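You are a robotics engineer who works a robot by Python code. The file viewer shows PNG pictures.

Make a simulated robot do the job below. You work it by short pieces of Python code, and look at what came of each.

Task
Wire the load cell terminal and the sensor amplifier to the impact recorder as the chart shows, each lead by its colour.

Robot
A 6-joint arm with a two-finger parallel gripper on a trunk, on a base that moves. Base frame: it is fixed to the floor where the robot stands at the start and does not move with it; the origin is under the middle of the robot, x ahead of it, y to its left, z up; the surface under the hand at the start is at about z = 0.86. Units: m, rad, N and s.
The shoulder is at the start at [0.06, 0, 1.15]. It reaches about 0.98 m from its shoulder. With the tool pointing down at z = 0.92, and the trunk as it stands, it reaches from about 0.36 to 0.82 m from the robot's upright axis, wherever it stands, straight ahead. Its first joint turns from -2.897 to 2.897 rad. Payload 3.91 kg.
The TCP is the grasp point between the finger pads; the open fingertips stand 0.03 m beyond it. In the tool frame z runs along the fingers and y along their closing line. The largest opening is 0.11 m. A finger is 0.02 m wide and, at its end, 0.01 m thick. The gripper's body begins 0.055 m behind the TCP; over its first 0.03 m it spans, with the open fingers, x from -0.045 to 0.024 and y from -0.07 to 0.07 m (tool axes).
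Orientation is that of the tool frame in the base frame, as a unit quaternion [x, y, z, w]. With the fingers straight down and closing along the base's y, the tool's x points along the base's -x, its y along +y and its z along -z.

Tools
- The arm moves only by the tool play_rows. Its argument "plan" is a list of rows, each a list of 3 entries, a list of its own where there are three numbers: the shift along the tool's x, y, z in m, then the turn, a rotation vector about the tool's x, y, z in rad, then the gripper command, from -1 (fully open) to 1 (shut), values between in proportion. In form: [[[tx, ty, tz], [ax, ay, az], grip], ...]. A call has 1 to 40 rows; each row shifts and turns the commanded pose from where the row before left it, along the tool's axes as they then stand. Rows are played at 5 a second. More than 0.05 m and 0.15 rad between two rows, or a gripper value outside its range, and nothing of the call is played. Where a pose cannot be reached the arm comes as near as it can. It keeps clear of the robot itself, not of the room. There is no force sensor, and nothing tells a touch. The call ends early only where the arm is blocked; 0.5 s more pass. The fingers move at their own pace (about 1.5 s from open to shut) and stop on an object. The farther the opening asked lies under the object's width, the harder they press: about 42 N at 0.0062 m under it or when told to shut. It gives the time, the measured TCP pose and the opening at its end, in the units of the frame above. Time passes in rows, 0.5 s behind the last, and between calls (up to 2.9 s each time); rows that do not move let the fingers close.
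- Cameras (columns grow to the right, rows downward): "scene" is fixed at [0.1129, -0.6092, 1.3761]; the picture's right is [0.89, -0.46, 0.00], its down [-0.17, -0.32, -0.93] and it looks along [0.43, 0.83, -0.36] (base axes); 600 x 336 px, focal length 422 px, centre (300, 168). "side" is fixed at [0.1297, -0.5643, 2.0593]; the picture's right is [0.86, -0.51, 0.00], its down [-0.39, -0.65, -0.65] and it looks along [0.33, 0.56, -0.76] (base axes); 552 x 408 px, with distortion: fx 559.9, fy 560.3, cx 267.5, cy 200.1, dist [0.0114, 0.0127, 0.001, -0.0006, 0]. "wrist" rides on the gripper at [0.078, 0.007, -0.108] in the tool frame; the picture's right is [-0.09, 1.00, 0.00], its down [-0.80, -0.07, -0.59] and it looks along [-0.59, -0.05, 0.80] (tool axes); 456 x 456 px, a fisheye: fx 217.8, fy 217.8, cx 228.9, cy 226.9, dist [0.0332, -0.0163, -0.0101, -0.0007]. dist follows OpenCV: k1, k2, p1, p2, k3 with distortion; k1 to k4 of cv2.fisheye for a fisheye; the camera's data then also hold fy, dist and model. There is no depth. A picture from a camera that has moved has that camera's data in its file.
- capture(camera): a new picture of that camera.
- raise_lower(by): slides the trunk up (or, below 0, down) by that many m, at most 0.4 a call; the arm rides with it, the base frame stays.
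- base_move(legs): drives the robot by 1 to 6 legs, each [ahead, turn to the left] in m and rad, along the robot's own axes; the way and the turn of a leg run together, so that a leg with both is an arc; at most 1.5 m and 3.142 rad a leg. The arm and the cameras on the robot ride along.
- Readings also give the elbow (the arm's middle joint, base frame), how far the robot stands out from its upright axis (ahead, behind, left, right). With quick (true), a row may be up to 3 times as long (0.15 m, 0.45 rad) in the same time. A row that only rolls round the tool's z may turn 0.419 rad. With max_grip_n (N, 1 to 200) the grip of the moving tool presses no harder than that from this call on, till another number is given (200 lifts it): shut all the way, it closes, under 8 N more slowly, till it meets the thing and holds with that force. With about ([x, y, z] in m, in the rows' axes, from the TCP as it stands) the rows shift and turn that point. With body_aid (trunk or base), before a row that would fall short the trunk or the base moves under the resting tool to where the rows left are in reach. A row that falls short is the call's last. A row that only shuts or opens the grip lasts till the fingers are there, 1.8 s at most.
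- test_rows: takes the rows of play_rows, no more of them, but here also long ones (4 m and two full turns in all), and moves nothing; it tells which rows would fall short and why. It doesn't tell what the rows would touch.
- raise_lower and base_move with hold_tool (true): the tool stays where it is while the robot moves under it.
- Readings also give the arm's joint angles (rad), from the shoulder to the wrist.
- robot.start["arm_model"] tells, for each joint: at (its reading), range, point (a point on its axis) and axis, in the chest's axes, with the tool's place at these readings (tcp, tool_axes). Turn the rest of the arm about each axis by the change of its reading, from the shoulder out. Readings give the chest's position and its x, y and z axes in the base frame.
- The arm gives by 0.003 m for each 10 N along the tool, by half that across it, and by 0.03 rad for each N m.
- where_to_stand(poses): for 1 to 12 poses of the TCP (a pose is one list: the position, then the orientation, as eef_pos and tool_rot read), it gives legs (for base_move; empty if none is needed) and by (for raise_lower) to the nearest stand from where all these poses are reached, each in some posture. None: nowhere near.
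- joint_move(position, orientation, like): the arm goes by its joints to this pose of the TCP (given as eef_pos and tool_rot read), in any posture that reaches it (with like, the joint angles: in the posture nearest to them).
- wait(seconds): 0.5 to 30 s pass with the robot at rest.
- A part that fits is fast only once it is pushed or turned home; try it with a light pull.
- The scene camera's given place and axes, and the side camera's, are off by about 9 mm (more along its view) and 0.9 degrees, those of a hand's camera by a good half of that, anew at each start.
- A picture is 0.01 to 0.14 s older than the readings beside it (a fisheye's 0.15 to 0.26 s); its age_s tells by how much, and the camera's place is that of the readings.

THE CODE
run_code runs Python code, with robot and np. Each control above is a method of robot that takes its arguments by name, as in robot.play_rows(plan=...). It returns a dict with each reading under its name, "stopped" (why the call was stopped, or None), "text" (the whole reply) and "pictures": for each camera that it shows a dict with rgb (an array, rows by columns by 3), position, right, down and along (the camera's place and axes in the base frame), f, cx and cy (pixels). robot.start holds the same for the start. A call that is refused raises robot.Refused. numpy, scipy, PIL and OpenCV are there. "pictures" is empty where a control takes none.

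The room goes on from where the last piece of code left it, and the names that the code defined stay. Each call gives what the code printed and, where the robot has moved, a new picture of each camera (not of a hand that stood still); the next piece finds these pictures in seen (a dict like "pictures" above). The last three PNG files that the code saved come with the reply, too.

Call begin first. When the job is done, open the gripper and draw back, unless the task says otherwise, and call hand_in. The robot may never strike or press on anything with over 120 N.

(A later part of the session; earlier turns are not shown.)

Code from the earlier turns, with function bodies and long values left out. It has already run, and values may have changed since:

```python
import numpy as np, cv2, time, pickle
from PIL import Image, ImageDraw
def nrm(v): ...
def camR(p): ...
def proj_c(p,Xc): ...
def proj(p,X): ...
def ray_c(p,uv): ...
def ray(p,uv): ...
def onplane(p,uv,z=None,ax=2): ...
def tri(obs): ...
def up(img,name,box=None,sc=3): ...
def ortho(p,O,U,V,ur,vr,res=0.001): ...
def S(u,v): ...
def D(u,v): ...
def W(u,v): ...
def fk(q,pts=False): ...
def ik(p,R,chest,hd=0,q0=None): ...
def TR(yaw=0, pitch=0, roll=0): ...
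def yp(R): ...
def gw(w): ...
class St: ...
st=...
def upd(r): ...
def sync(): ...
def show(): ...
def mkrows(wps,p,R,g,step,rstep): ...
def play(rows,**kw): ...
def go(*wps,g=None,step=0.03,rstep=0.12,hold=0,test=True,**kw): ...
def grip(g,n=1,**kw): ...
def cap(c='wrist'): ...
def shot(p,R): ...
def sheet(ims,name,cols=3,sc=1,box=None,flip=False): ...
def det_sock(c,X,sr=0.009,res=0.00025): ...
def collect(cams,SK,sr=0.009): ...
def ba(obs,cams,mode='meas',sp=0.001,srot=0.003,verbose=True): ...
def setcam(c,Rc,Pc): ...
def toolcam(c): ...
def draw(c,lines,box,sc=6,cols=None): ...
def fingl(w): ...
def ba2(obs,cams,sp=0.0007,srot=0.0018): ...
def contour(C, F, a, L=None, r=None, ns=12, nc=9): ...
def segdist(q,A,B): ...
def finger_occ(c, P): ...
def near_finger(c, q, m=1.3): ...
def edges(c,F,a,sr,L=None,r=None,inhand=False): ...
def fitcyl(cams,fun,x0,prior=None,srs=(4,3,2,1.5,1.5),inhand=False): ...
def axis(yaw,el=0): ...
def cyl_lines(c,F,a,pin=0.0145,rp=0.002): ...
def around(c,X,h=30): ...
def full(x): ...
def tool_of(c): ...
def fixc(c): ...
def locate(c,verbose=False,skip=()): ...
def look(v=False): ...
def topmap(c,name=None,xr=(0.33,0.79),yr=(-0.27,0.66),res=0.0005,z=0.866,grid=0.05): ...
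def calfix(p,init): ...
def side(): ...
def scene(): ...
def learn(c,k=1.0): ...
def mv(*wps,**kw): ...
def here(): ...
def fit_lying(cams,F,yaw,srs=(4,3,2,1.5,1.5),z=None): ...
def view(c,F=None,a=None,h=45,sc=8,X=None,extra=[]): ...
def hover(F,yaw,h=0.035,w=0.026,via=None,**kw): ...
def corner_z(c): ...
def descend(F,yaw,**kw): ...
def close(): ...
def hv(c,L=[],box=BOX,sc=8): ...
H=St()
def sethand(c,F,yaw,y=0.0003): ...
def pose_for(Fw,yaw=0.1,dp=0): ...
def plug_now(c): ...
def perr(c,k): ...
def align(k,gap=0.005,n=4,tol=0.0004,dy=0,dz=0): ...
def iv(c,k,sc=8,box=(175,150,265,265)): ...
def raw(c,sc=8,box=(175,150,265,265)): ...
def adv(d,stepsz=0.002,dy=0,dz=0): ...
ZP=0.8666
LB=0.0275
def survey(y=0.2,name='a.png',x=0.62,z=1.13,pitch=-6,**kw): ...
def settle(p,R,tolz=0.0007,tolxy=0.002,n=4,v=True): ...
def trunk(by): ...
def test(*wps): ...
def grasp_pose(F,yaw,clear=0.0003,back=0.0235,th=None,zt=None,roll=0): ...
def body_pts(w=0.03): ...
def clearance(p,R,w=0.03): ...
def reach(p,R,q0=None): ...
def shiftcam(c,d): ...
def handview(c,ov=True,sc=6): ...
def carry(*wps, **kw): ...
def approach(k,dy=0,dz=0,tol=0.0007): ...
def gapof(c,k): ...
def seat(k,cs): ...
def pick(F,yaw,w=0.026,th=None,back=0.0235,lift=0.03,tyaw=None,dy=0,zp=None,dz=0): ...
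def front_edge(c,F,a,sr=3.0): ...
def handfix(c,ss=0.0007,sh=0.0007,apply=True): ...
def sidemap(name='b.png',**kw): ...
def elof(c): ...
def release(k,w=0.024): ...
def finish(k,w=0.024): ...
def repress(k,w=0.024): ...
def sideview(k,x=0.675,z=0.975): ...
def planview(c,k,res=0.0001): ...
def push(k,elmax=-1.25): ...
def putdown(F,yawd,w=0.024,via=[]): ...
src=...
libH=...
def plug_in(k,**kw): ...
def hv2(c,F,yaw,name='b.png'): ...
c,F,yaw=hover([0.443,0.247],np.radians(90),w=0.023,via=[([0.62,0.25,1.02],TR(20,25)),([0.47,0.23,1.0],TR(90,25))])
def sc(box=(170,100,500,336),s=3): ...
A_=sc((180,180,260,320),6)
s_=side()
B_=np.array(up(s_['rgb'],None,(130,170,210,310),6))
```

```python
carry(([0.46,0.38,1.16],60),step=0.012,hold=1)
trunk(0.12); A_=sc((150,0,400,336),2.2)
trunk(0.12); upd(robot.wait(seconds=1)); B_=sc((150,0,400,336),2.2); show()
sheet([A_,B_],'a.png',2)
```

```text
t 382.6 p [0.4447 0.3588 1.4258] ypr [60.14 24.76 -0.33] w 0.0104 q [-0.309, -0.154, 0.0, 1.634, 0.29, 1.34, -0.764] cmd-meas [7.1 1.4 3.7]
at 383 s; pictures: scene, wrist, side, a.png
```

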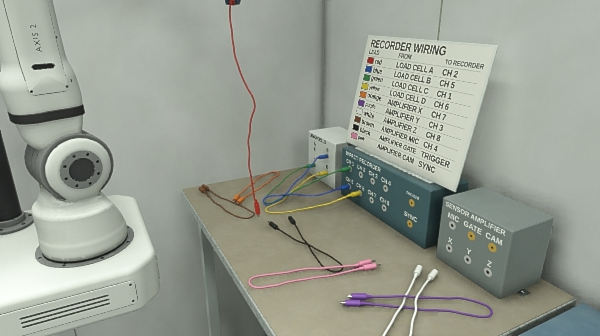

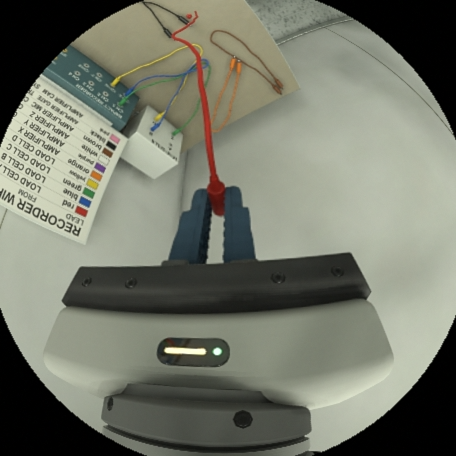

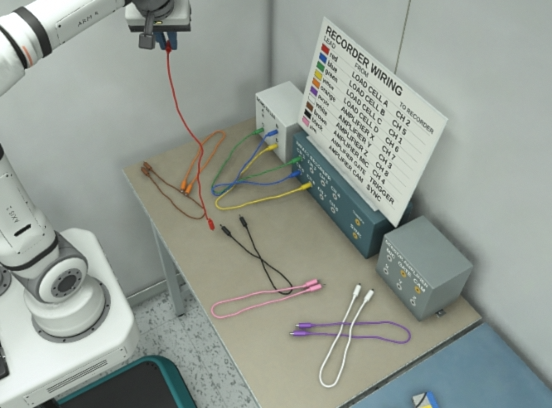

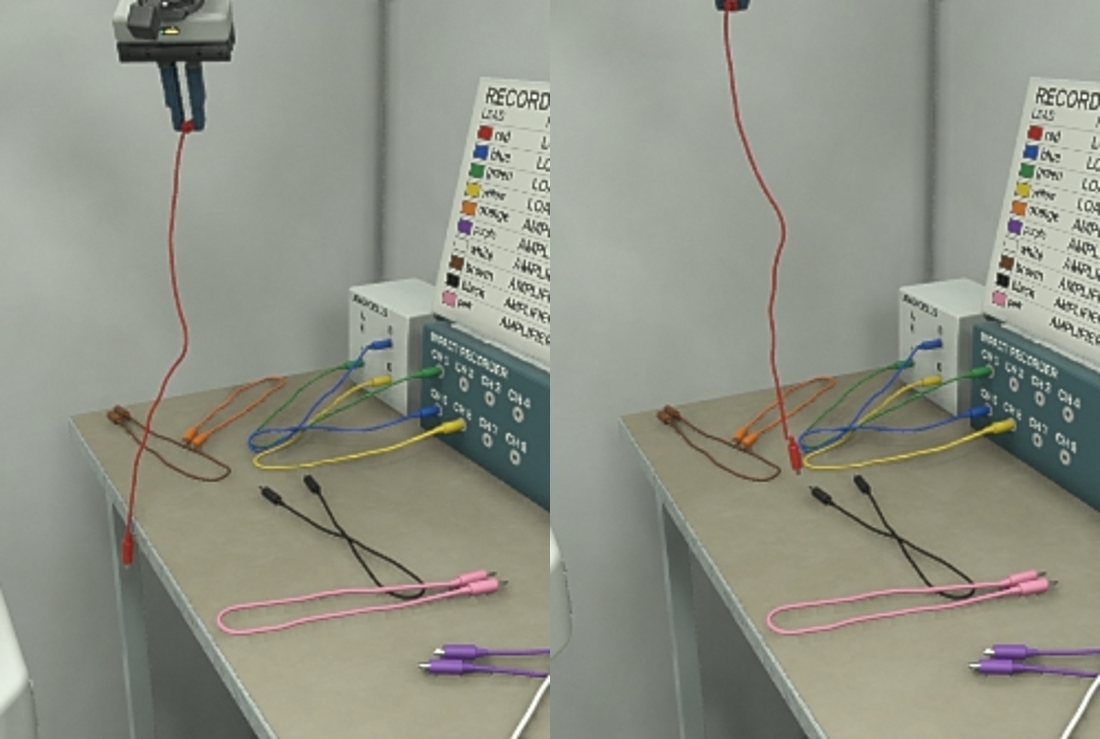

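```python
c=look(); learn(c)
print(reach(*pose_for([0.65,0.24,1.41],60)))
carry(([0.47,0.37,1.42],60,0.005),([0.63,0.255,1.42],60,0.012),([0.645,0.245,1.42],60,0.004),hold=3)
upd(robot.wait(seconds=6))
def findcol(p,uv,rgb,h=25,th=45):
    u,v=int(uv[0]),int(uv[1]); a=p['rgb'][max(v-h,0):v+h,u-h:u+h].astype(float); d=np.linalg.norm(a-np.array(rgb),axis=2)
    s=cv2.GaussianBlur(np.exp(-(d/th)**2),(0,0),2.0); i,j=np.unravel_index(s.argmax(),s.shape); return np.array([u-h+j,max(v-h,0)+i],float)
for i in range(3):
    s1,s2=scene(),side(); X0=np.array([0.61,0.17,0.94])
    print(tri([(s1,findcol(s1,proj(s1,X0),(170,45,35),30)),(s2,findcol(s2,proj(s2,X0),(190,60,50),30))])); upd(robot.wait(seconds=0.5))
```

```text
(array([ 0.08,  0.34,  0.  ,  1.02,  0.39,  1.59, -1.08]), np.float64(0.0))
(array([0.5945, 0.1726, 0.9494]), [1.28, 1.22])
(array([0.5991, 0.1899, 0.9439]), [0.8, 0.77])
(array([0.5945, 0.1727, 0.9494]), [0.25, 0.24])
at 400 s; pictures: scene, wrist, side
```

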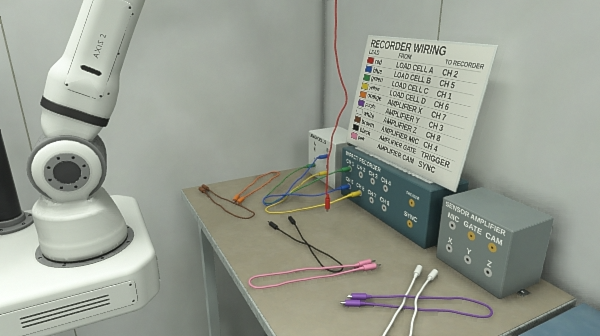

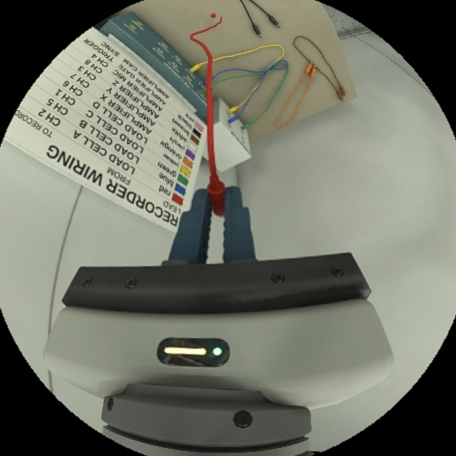

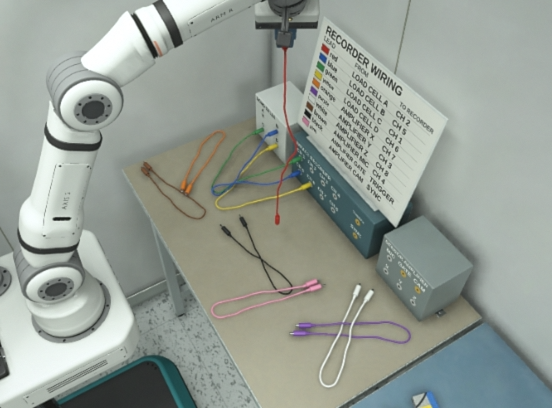

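```python
carry(([0.672,0.24,1.40],60,0.004),([0.672,0.245,1.365],60,0.005),([0.66,0.30,1.32],55,0.01),([0.65,0.39,1.22],45,0.015),hold=1)
A_=sc((200,30,450,300),2.5)
r=upd(robot.raise_lower(by=-0.24,hold_tool=True)); c=look(True); learn(c); show()
carry(([0.66,0.47,1.09],25,0.015),([0.69,0.53,1.0],5,0.015),hold=1); c=look(True); learn(c)
B_=sc((200,30,450,300),2.5); sheet([A_,B_],'a.png',2)
```

```text
locate n 3 d [-0.2 -0.3  0. ] [-0.04  0.02 -0.01] res 0.03
t 414.4 p [0.6293 0.3701 1.2476] ypr [45.07 25.05  0.11] w 0.0104 q [-0.255, 0.372, 0.0, 0.817, 0.218, 1.573, -0.49] cmd-meas [8.6 2.4 1.6]
  locate n 4 d [-0.4  0.2 -1. ] [-0.01  0.04 -0.02] res 0.06
at 419 s; pictures: scene, wrist, side, a.png
```

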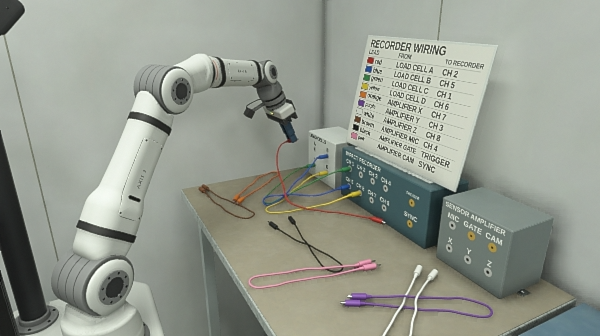

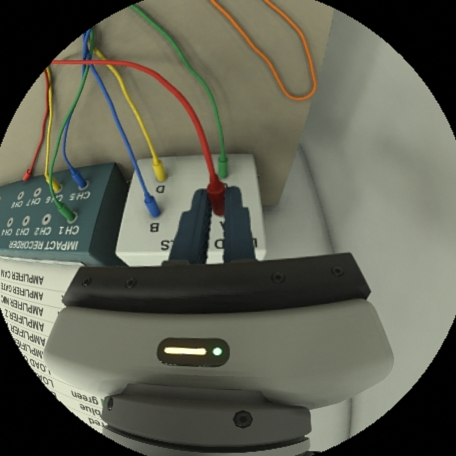

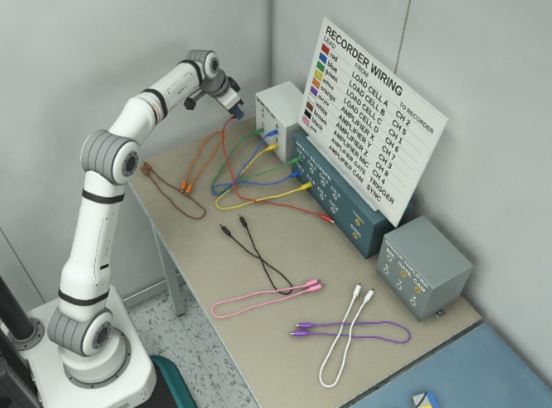

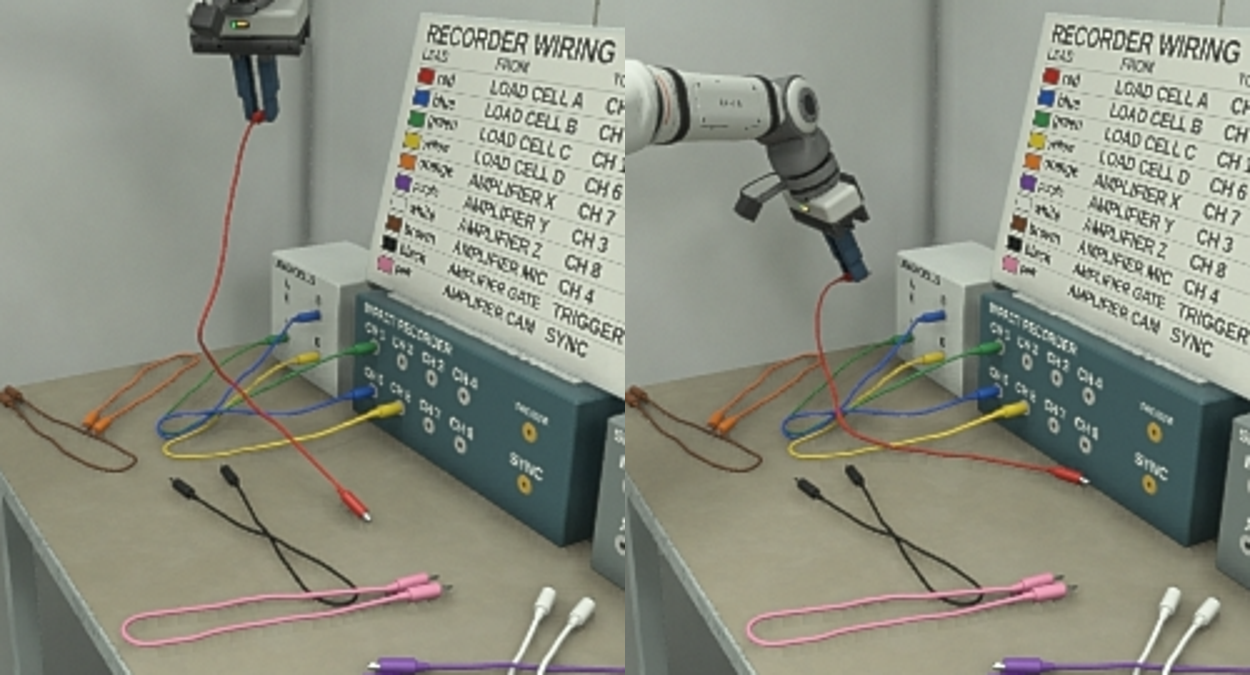

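```python
handfix(c,apply=False)
carry(([0.705,0.533,0.962],0,0.012),hold=1)
c=plug_in('A')
cs=survey(0.16,x=0.66,z=1.04,pitch=0,xr=(0.58,0.79),yr=(0.0,0.36),res=0.0004,grid=0.02,z_=None) if False else survey(0.10,x=0.66,z=1.04,pitch=0,xr=(0.58,0.79),yr=(0.0,0.36),res=0.0004,grid=0.02)
```

```text
handfix edge px 0.4 grad 69 ds,dh mm [0.14 0.24]
   tip-socket mm [-16.    0.4  -1.2] front gap 26.0 yaw,el [-0.07 -0.39] ns 0
   tip-socket mm [-12.5   0.3  -1.3] front gap 22.5 yaw,el [-0.11  0.23] ns 2
   tip-socket mm [-5.  -0.1  0.7] front gap 15.0 yaw,el [0.46 0.45] ns 0
   tip-socket mm [-4.4  0.1 -0.6] front gap 14.4 yaw,el [-0.07 -0.35] ns 2
  cmd 8.4 depth 3.2 gap 6.8 y -0.1 z -1.2 el -0.42
  cmd 12.4 depth 4.9 gap 5.1 y 0.3 z -1.4 el -0.68
  cmd 18.5 depth 9.3 gap 0.7 y -0.1 z -1.2 el -1.00
  cmd 20.5 depth 11.7 gap -1.7 y 0.2 z -1.1 el -0.98
  cmd 22.5 depth 11.7 gap -1.7 y 0.9 z -0.8 el -1.30
home gap -1.7 w 0.0104
pull: moved 1.2 el 0.13
re-press -0.4 el -1.56
relax 0.1 el -0.21
seat offset mm 0.38 76
at 438 s; pictures: scene, wrist, side, a.png
```

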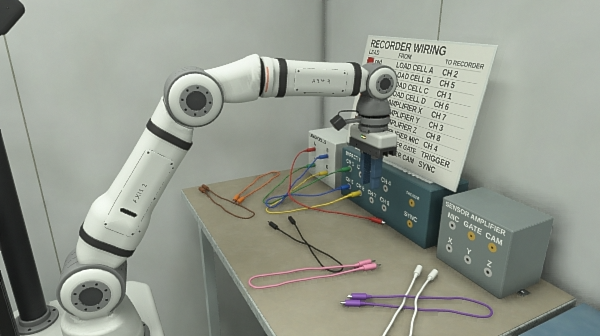

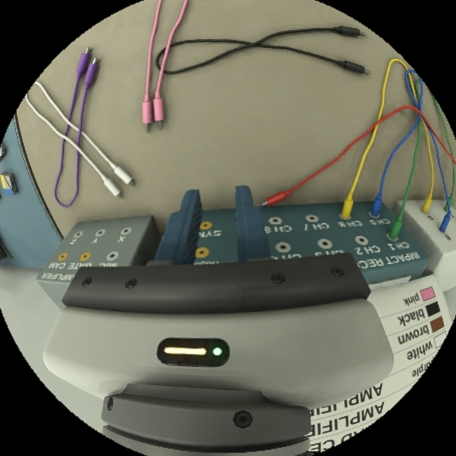

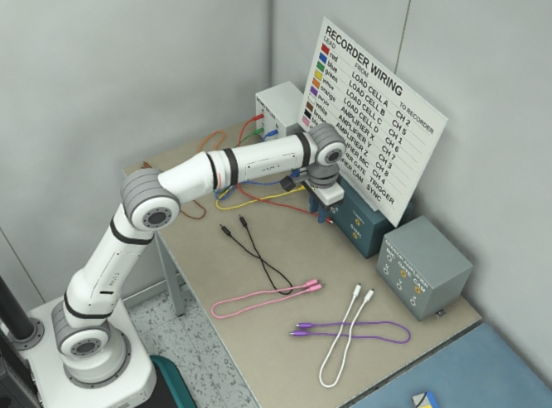

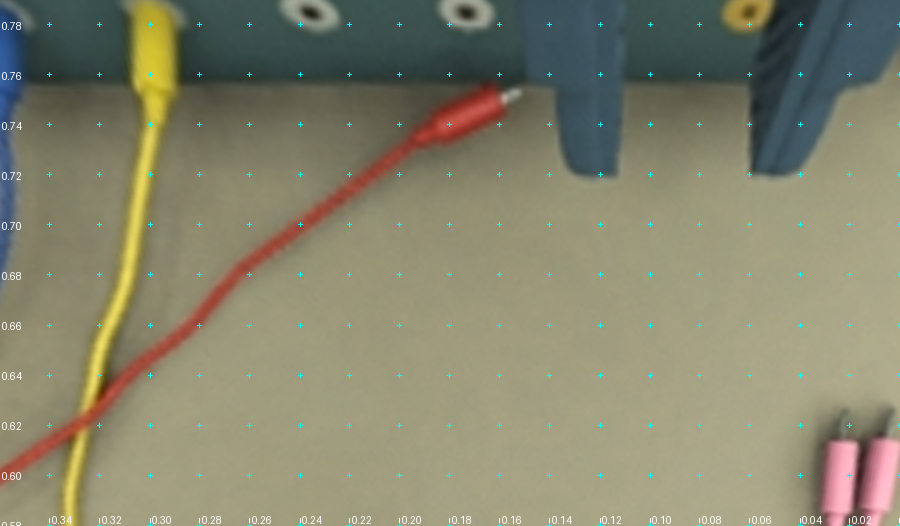

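```python
src=open('libH.py').read().replace("'c.png',6,0.8)","'c.png',6,0.7)"); open('libH.py','w').write(src); exec(src)
def cable_pose(P,yawd,th=25,dz=0.0):
    y=np.radians(yawd); return grasp_pose(np.array([P[0],P[1],ZP])+axis(y)*0.02,y,clear=dz,th=th,back=0.0235)
for yw,th in [(-25,25),(-30,30),(-35,30)]:
    p,R=cable_pose([0.716,0.216],yw,th); print(yw,th,clearance(p,R,0.022))
p,R=cable_pose([0.716,0.216],-32,30,-0.0005)
mv((p+[-0.02,0,0.08],R),(p+[-0.003,0,0.03],R,0.015),g=gw(0.024),hold=2); c=look(True); learn(c); ca=c
mv((p+[0,0,0.006],R,0.008),hold=1); c=look(); learn(c,0.7); mv((p,R,0.004),hold=2); c=look(); print(tool_of(c)[0]-p)
sheet([raw(ca,4,(150,120,300,260)),raw(c,4,(150,120,300,260))],'a.png',2)
```

```text
-25 25 {'panel': 1.6, 'wall': 406, 'camz': 76}
-30 30 {'panel': 4.3, 'wall': 386, 'camz': 63}
-35 30 {'panel': -0.7, 'wall': 376, 'camz': 63}
  locate n 1 d [-0.3 -0.2 -0.3] [ 0.    0.01 -0.01] res 0.0
[-0.0009 -0.0006  0.0007]
at 442 s; pictures: scene, wrist, side, a.png
```

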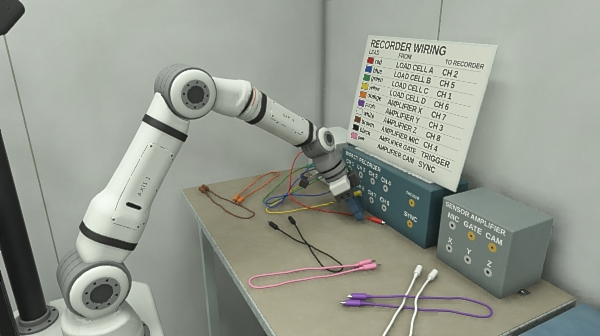

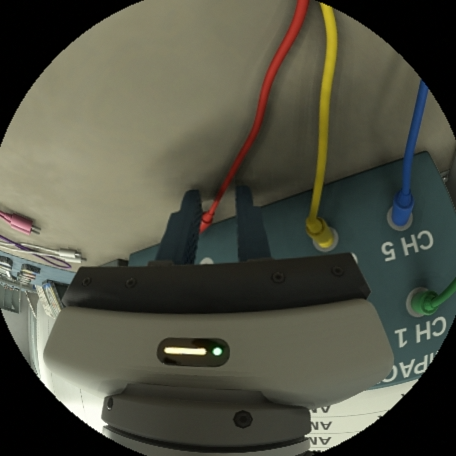

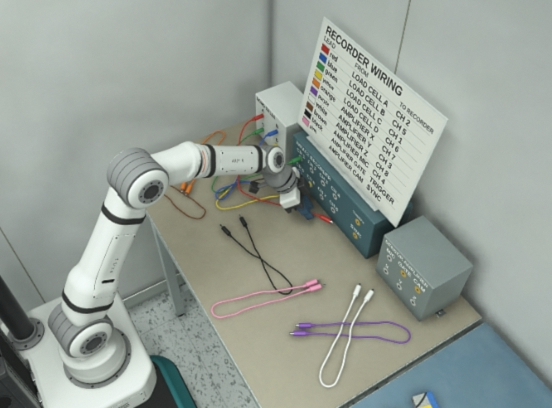

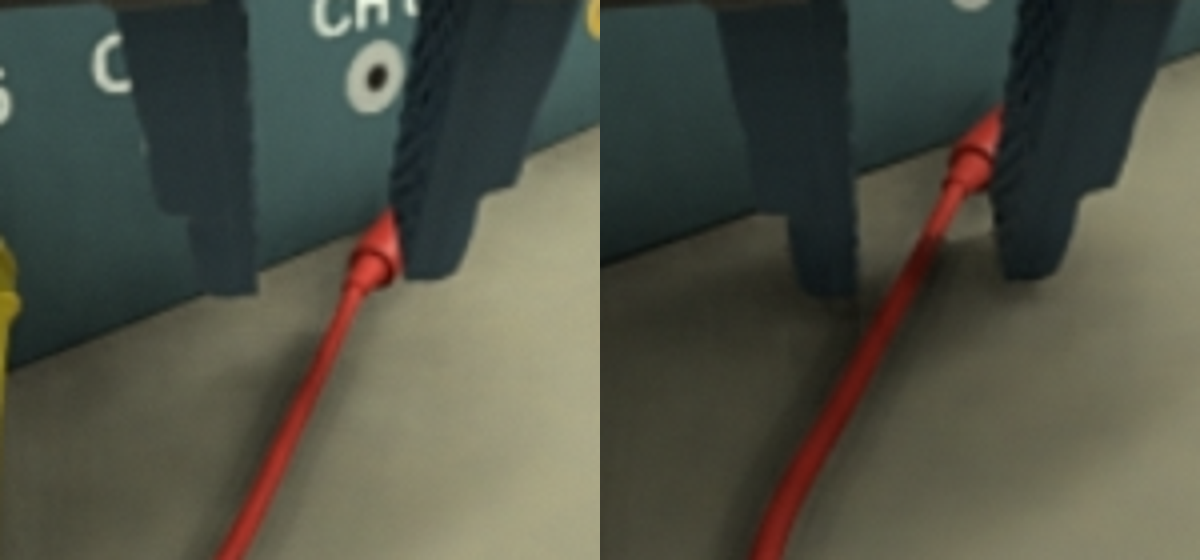

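```python
grip(gw(0.0015)); play([[[0,0,0],[0,0,0],st.g]]*2); print(st.r['gripper_width'])
p,R=here(); R2=TR(-35,30)
mv((p+[-0.02,0,0.001],R,0.008),(p+[-0.06,-0.01,0.001],R2,0.008),(p+[-0.095,-0.012,0.001],R2,0.008),hold=2); print(st.r['gripper_width']); ca=look()
grip(gw(0.012)); play([[[0,0,0],[0,0,0],st.g]]*2); cb=look()
p,R=here(); mv((p+[0,0,0.06],R,0.012),hold=3); c=look()
sheet([raw(x,3,(130,100,320,265)) for x in (ca,cb,c)],'a.png',3)
```

```text
0.0017
0.0017
at 450 s; pictures: scene, wrist, side, a.png
```

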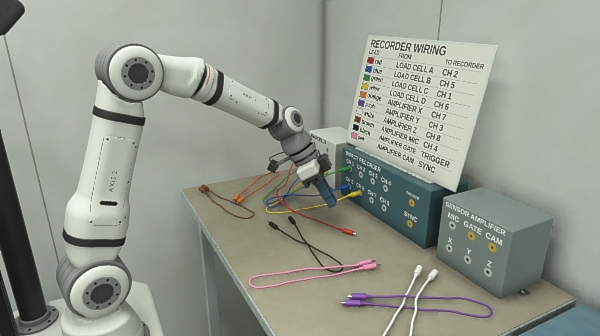

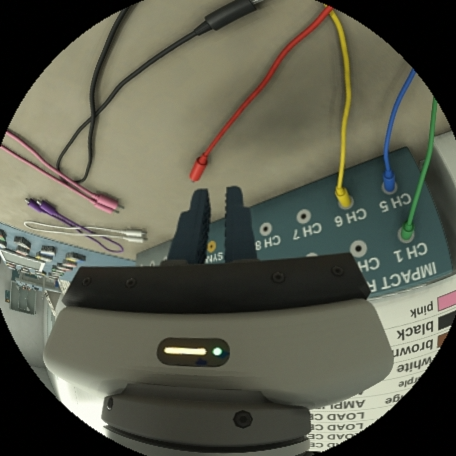

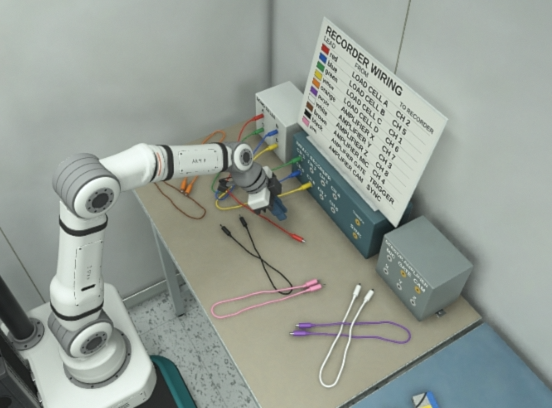

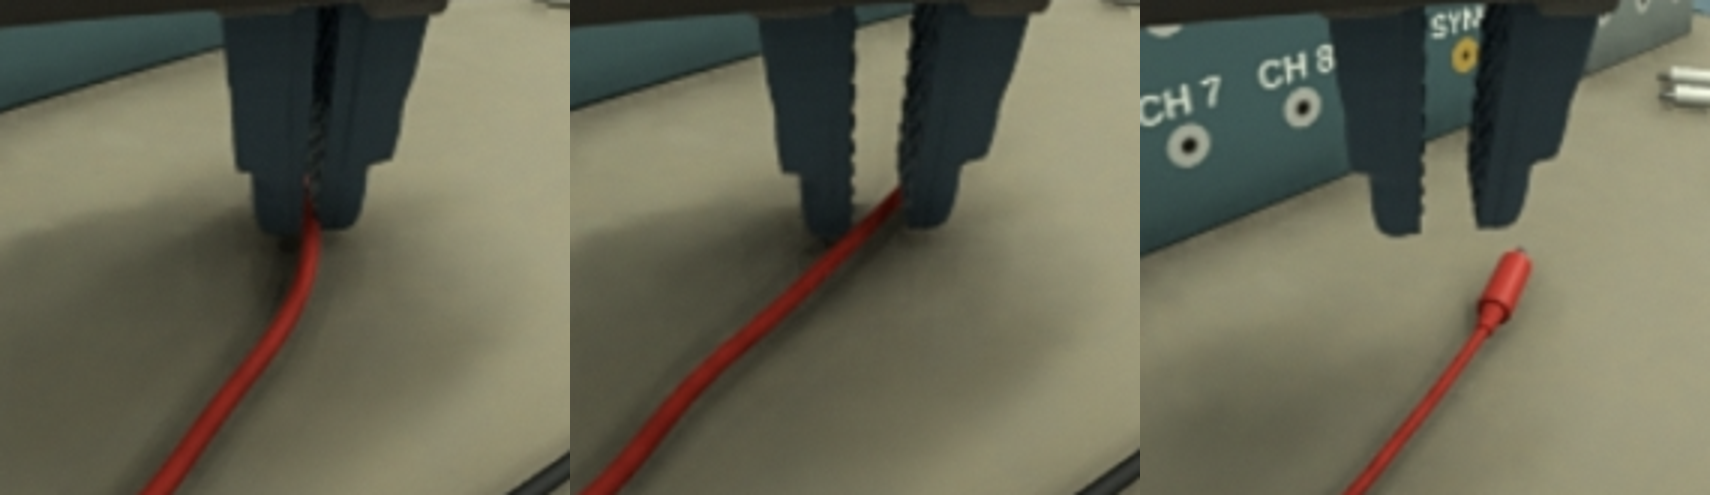

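```python
def guess(c,front,rear):
    A=onplane(c,np.array(front,float),ZP); B=onplane(c,np.array(rear,float),ZP); y=np.arctan2(*(A-B)[1::-1]); M=(A+B)/2
    F,y,inf=fit_lying([c],M+axis(y)*LB/2,y); print('guess',F,np.degrees(y).round(1),inf['n'],round(inf['med'],2)); return F,y
F0,y0=guess(c,(195,177),(202,161))
c,F,yaw=hover(F0,y0,w=0.024); hv2(c,F,yaw)
if np.linalg.norm(F-F0)<0.005: pick(F,yaw,w=0.024)
```

```text
guess [0.6512 0.1452 0.8666] -62.5 37 0.1
  locate n 3 d [-0.  -0.4 -0.2] [ 0.09 -0.08  0.03] res 0.08
plug [0.6508 0.145  0.8666] -62.4 n 36 med 0.15 shift [-0.4 -0.2  0. ]
pre [-0.3  0.4  5.6] ns 2
down [-0.6  0.5  1.8] corner 1.8
down2 corner -1.1
width 0.011
  locate n 1 d [-0.1 -0.4  0.1] [ 0.   -0.   -0.01] res 0.0
corner -1.4
refit [-0.7 -0.5  0. ] 0.7 38
handfix edge px 0.7 grad 37 ds,dh mm [0.25 0.42]
handfix edge px 0.3 grad 45 ds,dh mm [0.11 0.18]
hand [-0.0151  0.0001  0.0341] 24.64 w 0.011
at 457 s; pictures: scene, wrist, side, b.png, a.png
```

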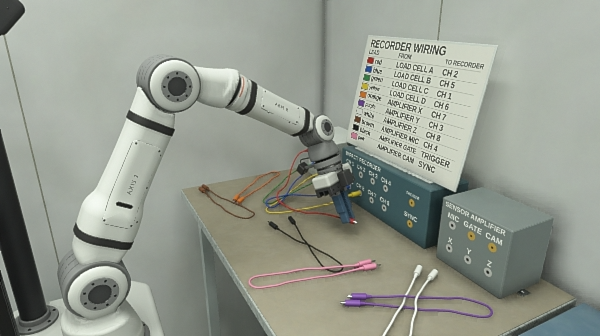

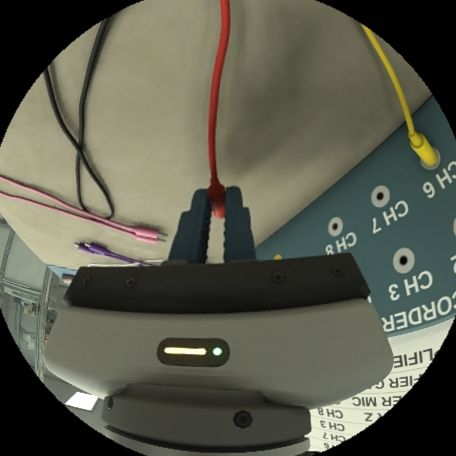

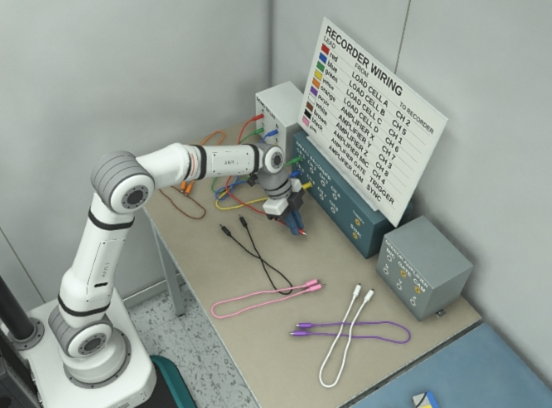

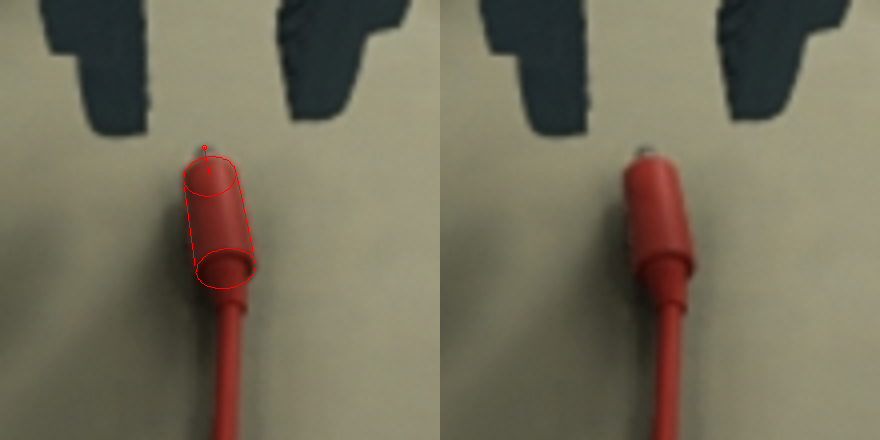

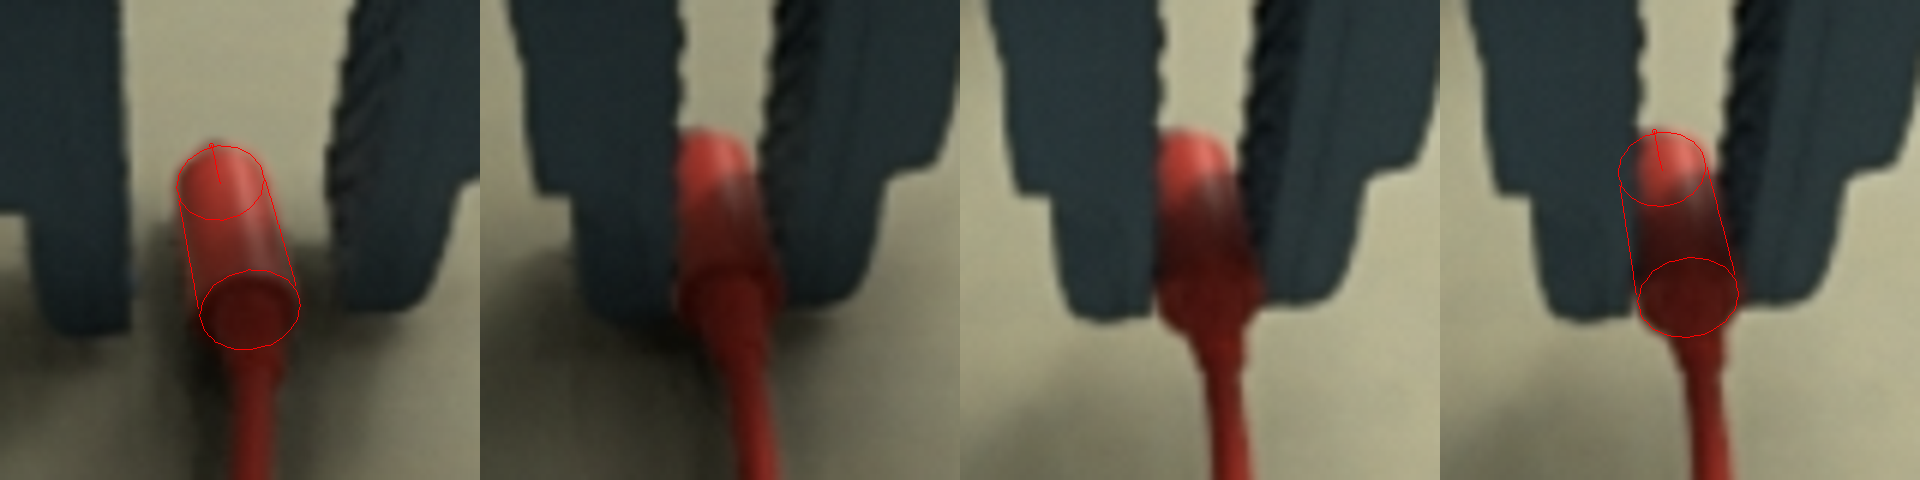

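```python
carry(([0.655,0.15,0.97],-55),([0.70,0.20,0.985],-5),([0.705,0.274,0.97],0),step=0.015,hold=1)
c=plug_in('CH2')
cs=survey(0.03,x=0.60,z=1.08,xr=(0.36,0.79),yr=(-0.26,0.38),res=0.00045)
```

```text
tip-socket mm [-19.2   1.1   0.3] front gap 29.2 yaw,el [-0.01  0.04] ns 5
   tip-socket mm [-9.7 -0.7 -0.7] front gap 19.7 yaw,el [ 0.04 -0.18] ns 7
   tip-socket mm [-7.5 -0.8  0.7] front gap 17.5 yaw,el [ 0.01 -0.1 ] ns 8
   tip-socket mm [-3.   0.2  0.1] front gap 13.0 yaw,el [0.03 0.31] ns 7
  cmd 7.0 depth 3.1 gap 6.9 y 0.3 z -0.7 el 0.31
  cmd 11.0 depth 5.9 gap 4.1 y 0.3 z -0.7 el 0.04
  cmd 16.1 depth 7.8 gap 2.2 y 0.3 z -0.7 el -0.45
  cmd 18.1 depth 11.0 gap -1.0 y 0.3 z -0.7 el -0.22
  cmd 20.1 depth 11.9 gap -1.9 y 0.2 z -0.8 el -0.39
  cmd 22.1 depth 11.9 gap -1.9 y 0.2 z -0.8 el -0.56
  cmd 24.1 depth 11.8 gap -1.8 y 0.2 z -0.8 el -0.83
  cmd 26.1 depth 11.9 gap -1.9 y 0.2 z -0.9 el -1.19
home gap -1.9 w 0.011
pull: moved 0.0 el 0.04
re-press 0.1 el -1.2
relax 0.1 el -0.16
seat offset mm 0.44 73
at 479 s; pictures: scene, wrist, side, c.png, a.png
```

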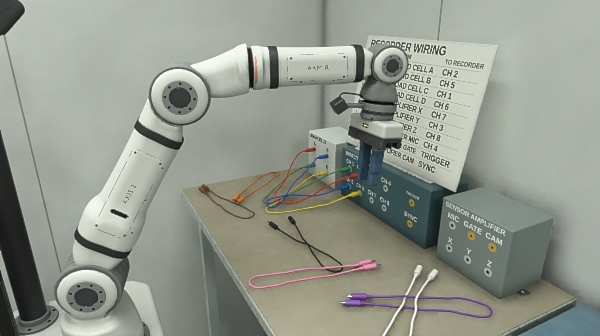

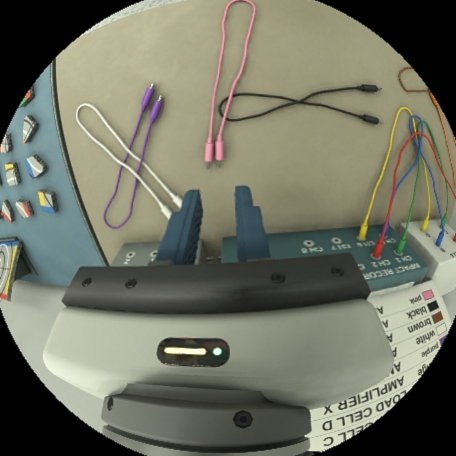

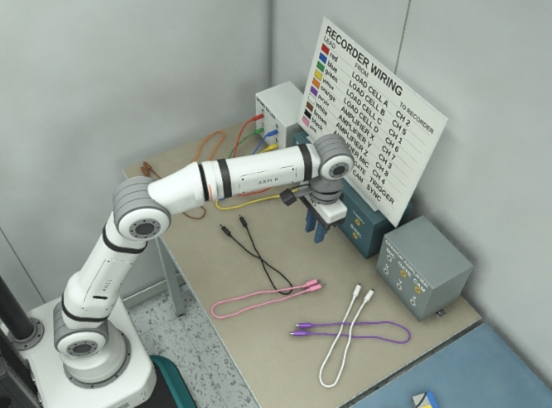

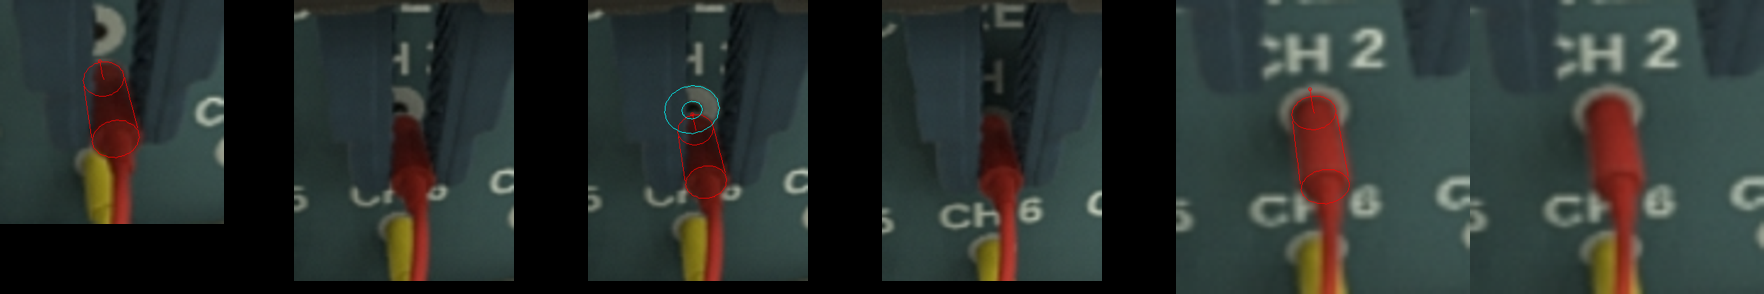

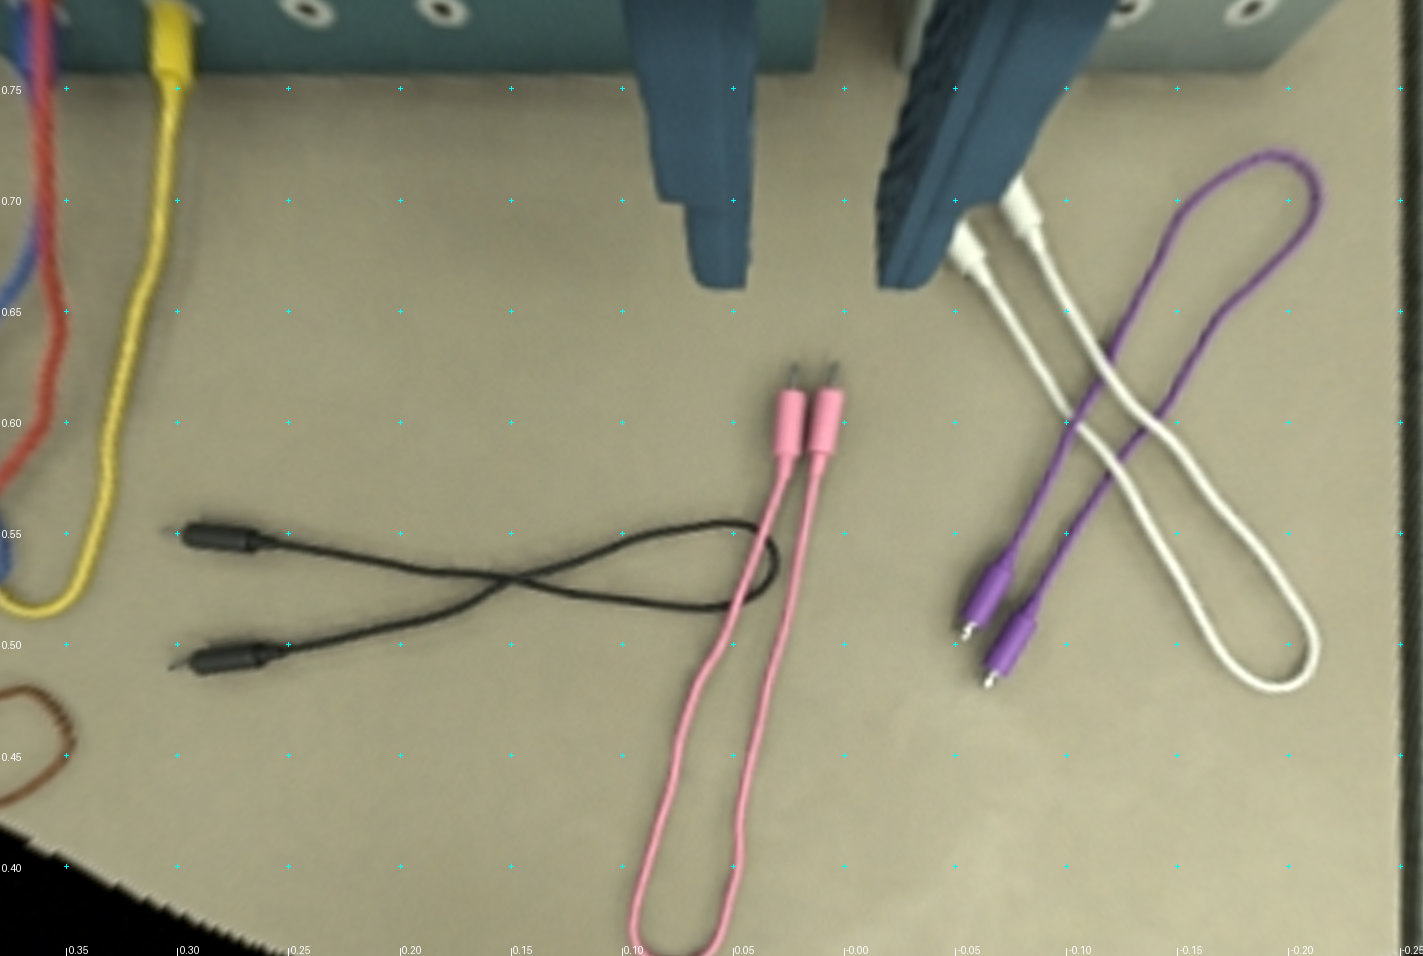

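```python
c,F,yaw=hover([0.715,-0.069],np.radians(27),w=0.022,via=[([0.66,-0.08,1.0],TR(27,25))]); hv2(c,F,yaw)
print(clearance(*grasp_pose(F,yaw)))
if np.linalg.norm(F[:2]-[0.715,-0.069])<0.006: pick(F,yaw,w=0.022)
```

```text
locate n 6 d [ 0.  -0.6 -1.6] [-0.01  0.03  0.04] res 0.08
plug [ 0.712  -0.07    0.8666] 25.1 n 37 med 0.19 shift [-3. -1.  0.]
{'panel': 23.7, 'wall': 740, 'camz': 76}
pre [-0.5  1.8  6.1] ns 2
down [0.8 0.4 0.6] corner 0.7
width 0.0106
  locate n 1 d [-0.3  0.1 -0.8] [-0.08  0.02  0.03] res 0.01
corner 0.3
refit [0.7 0.1 0. ] 1.3 39
handfix edge px 0.1 grad 57 ds,dh mm [0.04 0.06]
handfix edge px 0.1 grad 30 ds,dh mm [0.04 0.06]
hand [-0.0131  0.0001  0.0352] 25.08 w 0.0106
at 485 s; pictures: scene, wrist, side, b.png, a.png
```

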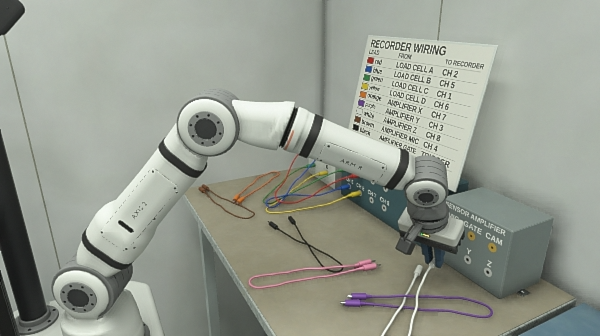

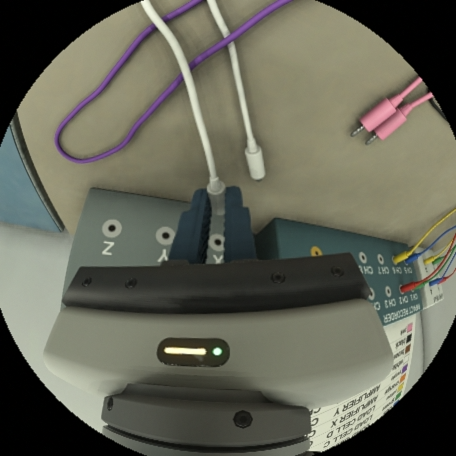

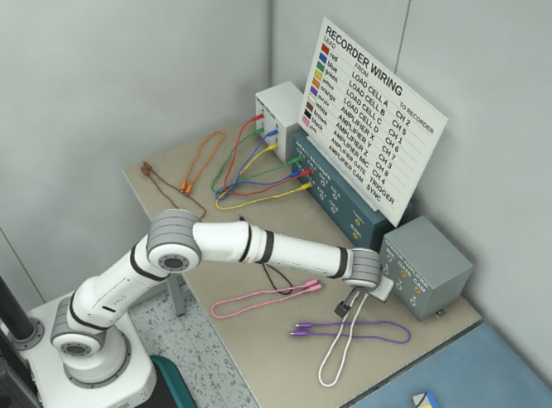

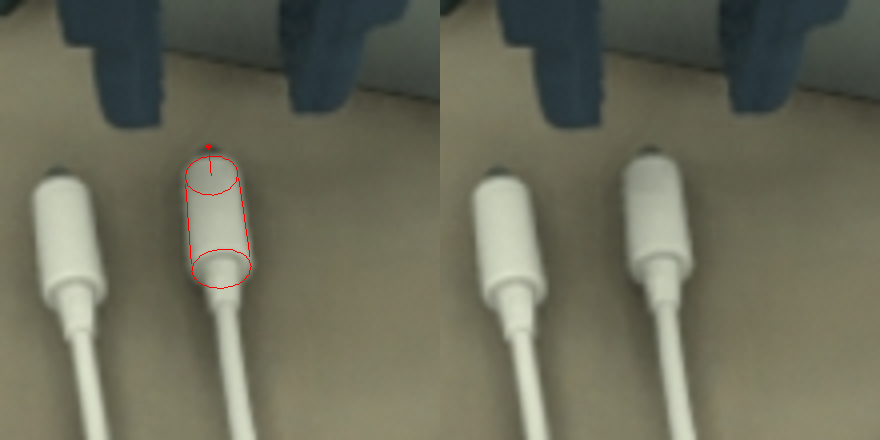

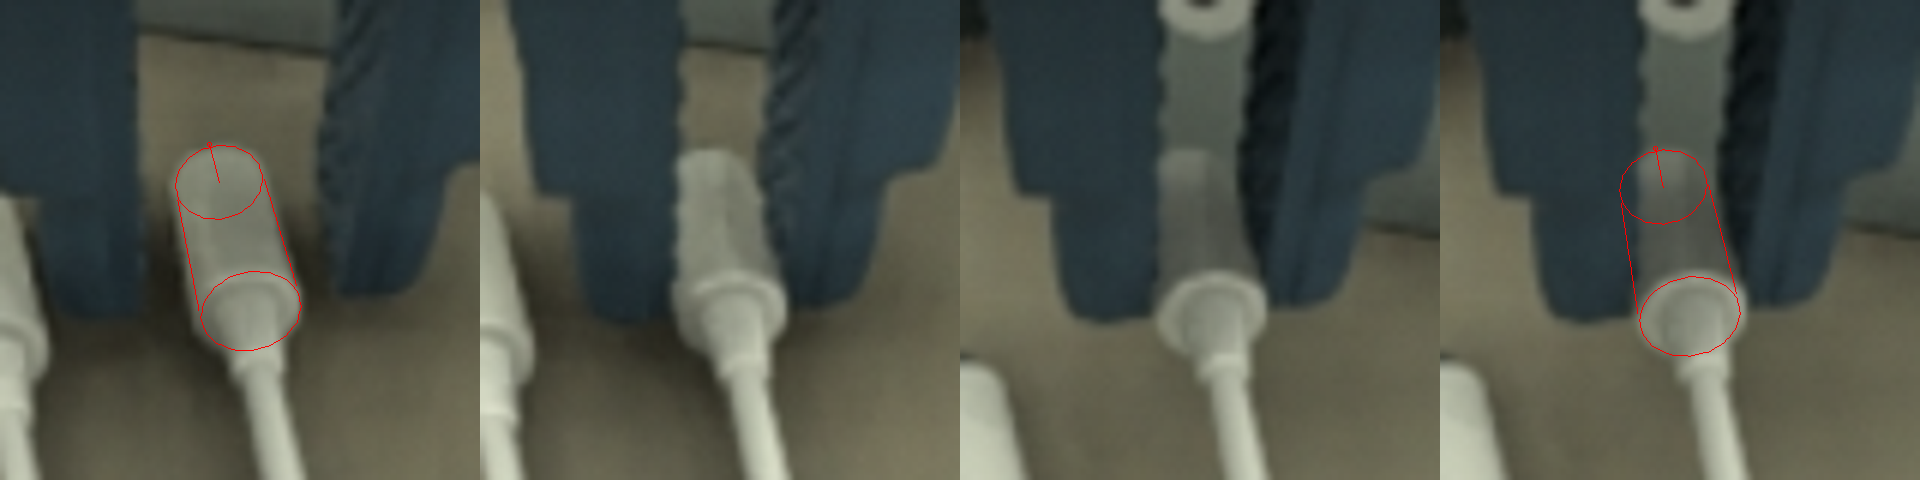

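```python
src=open('libC.py').read().replace("sheet([view(c1s,F1,axis(y1),h=40,sc=6),handview(c2,False),handview(c3,False),handview(c3)],'a.png',4)","sheet([view(c1s,F1,axis(y1),h=40,sc=4),handview(c2,False,4),handview(c3,False,4),handview(c3,True,4)],'a.png',4)"); open('libC.py','w').write(src); exec(src)
carry(([0.715,-0.15,0.905],3),step=0.012,hold=1)
c=plug_in('Z')
cs=survey(-0.04,x=0.64,z=1.06,xr=(0.42,0.79),yr=(-0.26,0.2),res=0.00045)
```

```text
tip-socket mm [-18.   -0.3  -1.5] front gap 28.0 yaw,el [ 0.12 -0.12] ns 4
   tip-socket mm [-13.    0.7   1.5] front gap 23.0 yaw,el [ 0.12 -0.06] ns 4
   tip-socket mm [-7.2 -0.2 -1.3] front gap 17.2 yaw,el [ 0.15 -0.03] ns 4
   tip-socket mm [-3.1  0.1 -0.3] front gap 13.1 yaw,el [ 0.15 -0.04] ns 4
  cmd 7.1 depth 3.8 gap 6.2 y 0.1 z -0.4 el -0.16
  cmd 11.1 depth 6.0 gap 4.0 y 0.1 z -0.4 el -0.50
  cmd 16.1 depth 9.2 gap 0.8 y 0.1 z -0.4 el -0.50
  cmd 18.1 depth 11.7 gap -1.7 y 0.2 z -0.7 el -0.59
  cmd 20.1 depth 11.6 gap -1.6 y 0.0 z -0.4 el -0.74
  cmd 22.1 depth 11.7 gap -1.7 y 0.0 z -0.5 el -0.94
  cmd 24.1 depth 11.6 gap -1.6 y -0.0 z -0.4 el -1.33
home gap -1.6 w 0.0106
pull: moved -0.2 el 0.18
re-press -0.1 el -1.32
relax 0.1 el -0.06
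seat offset mm 1.05 70
at 504 s; pictures: scene, wrist, side, c.png, a.png
```

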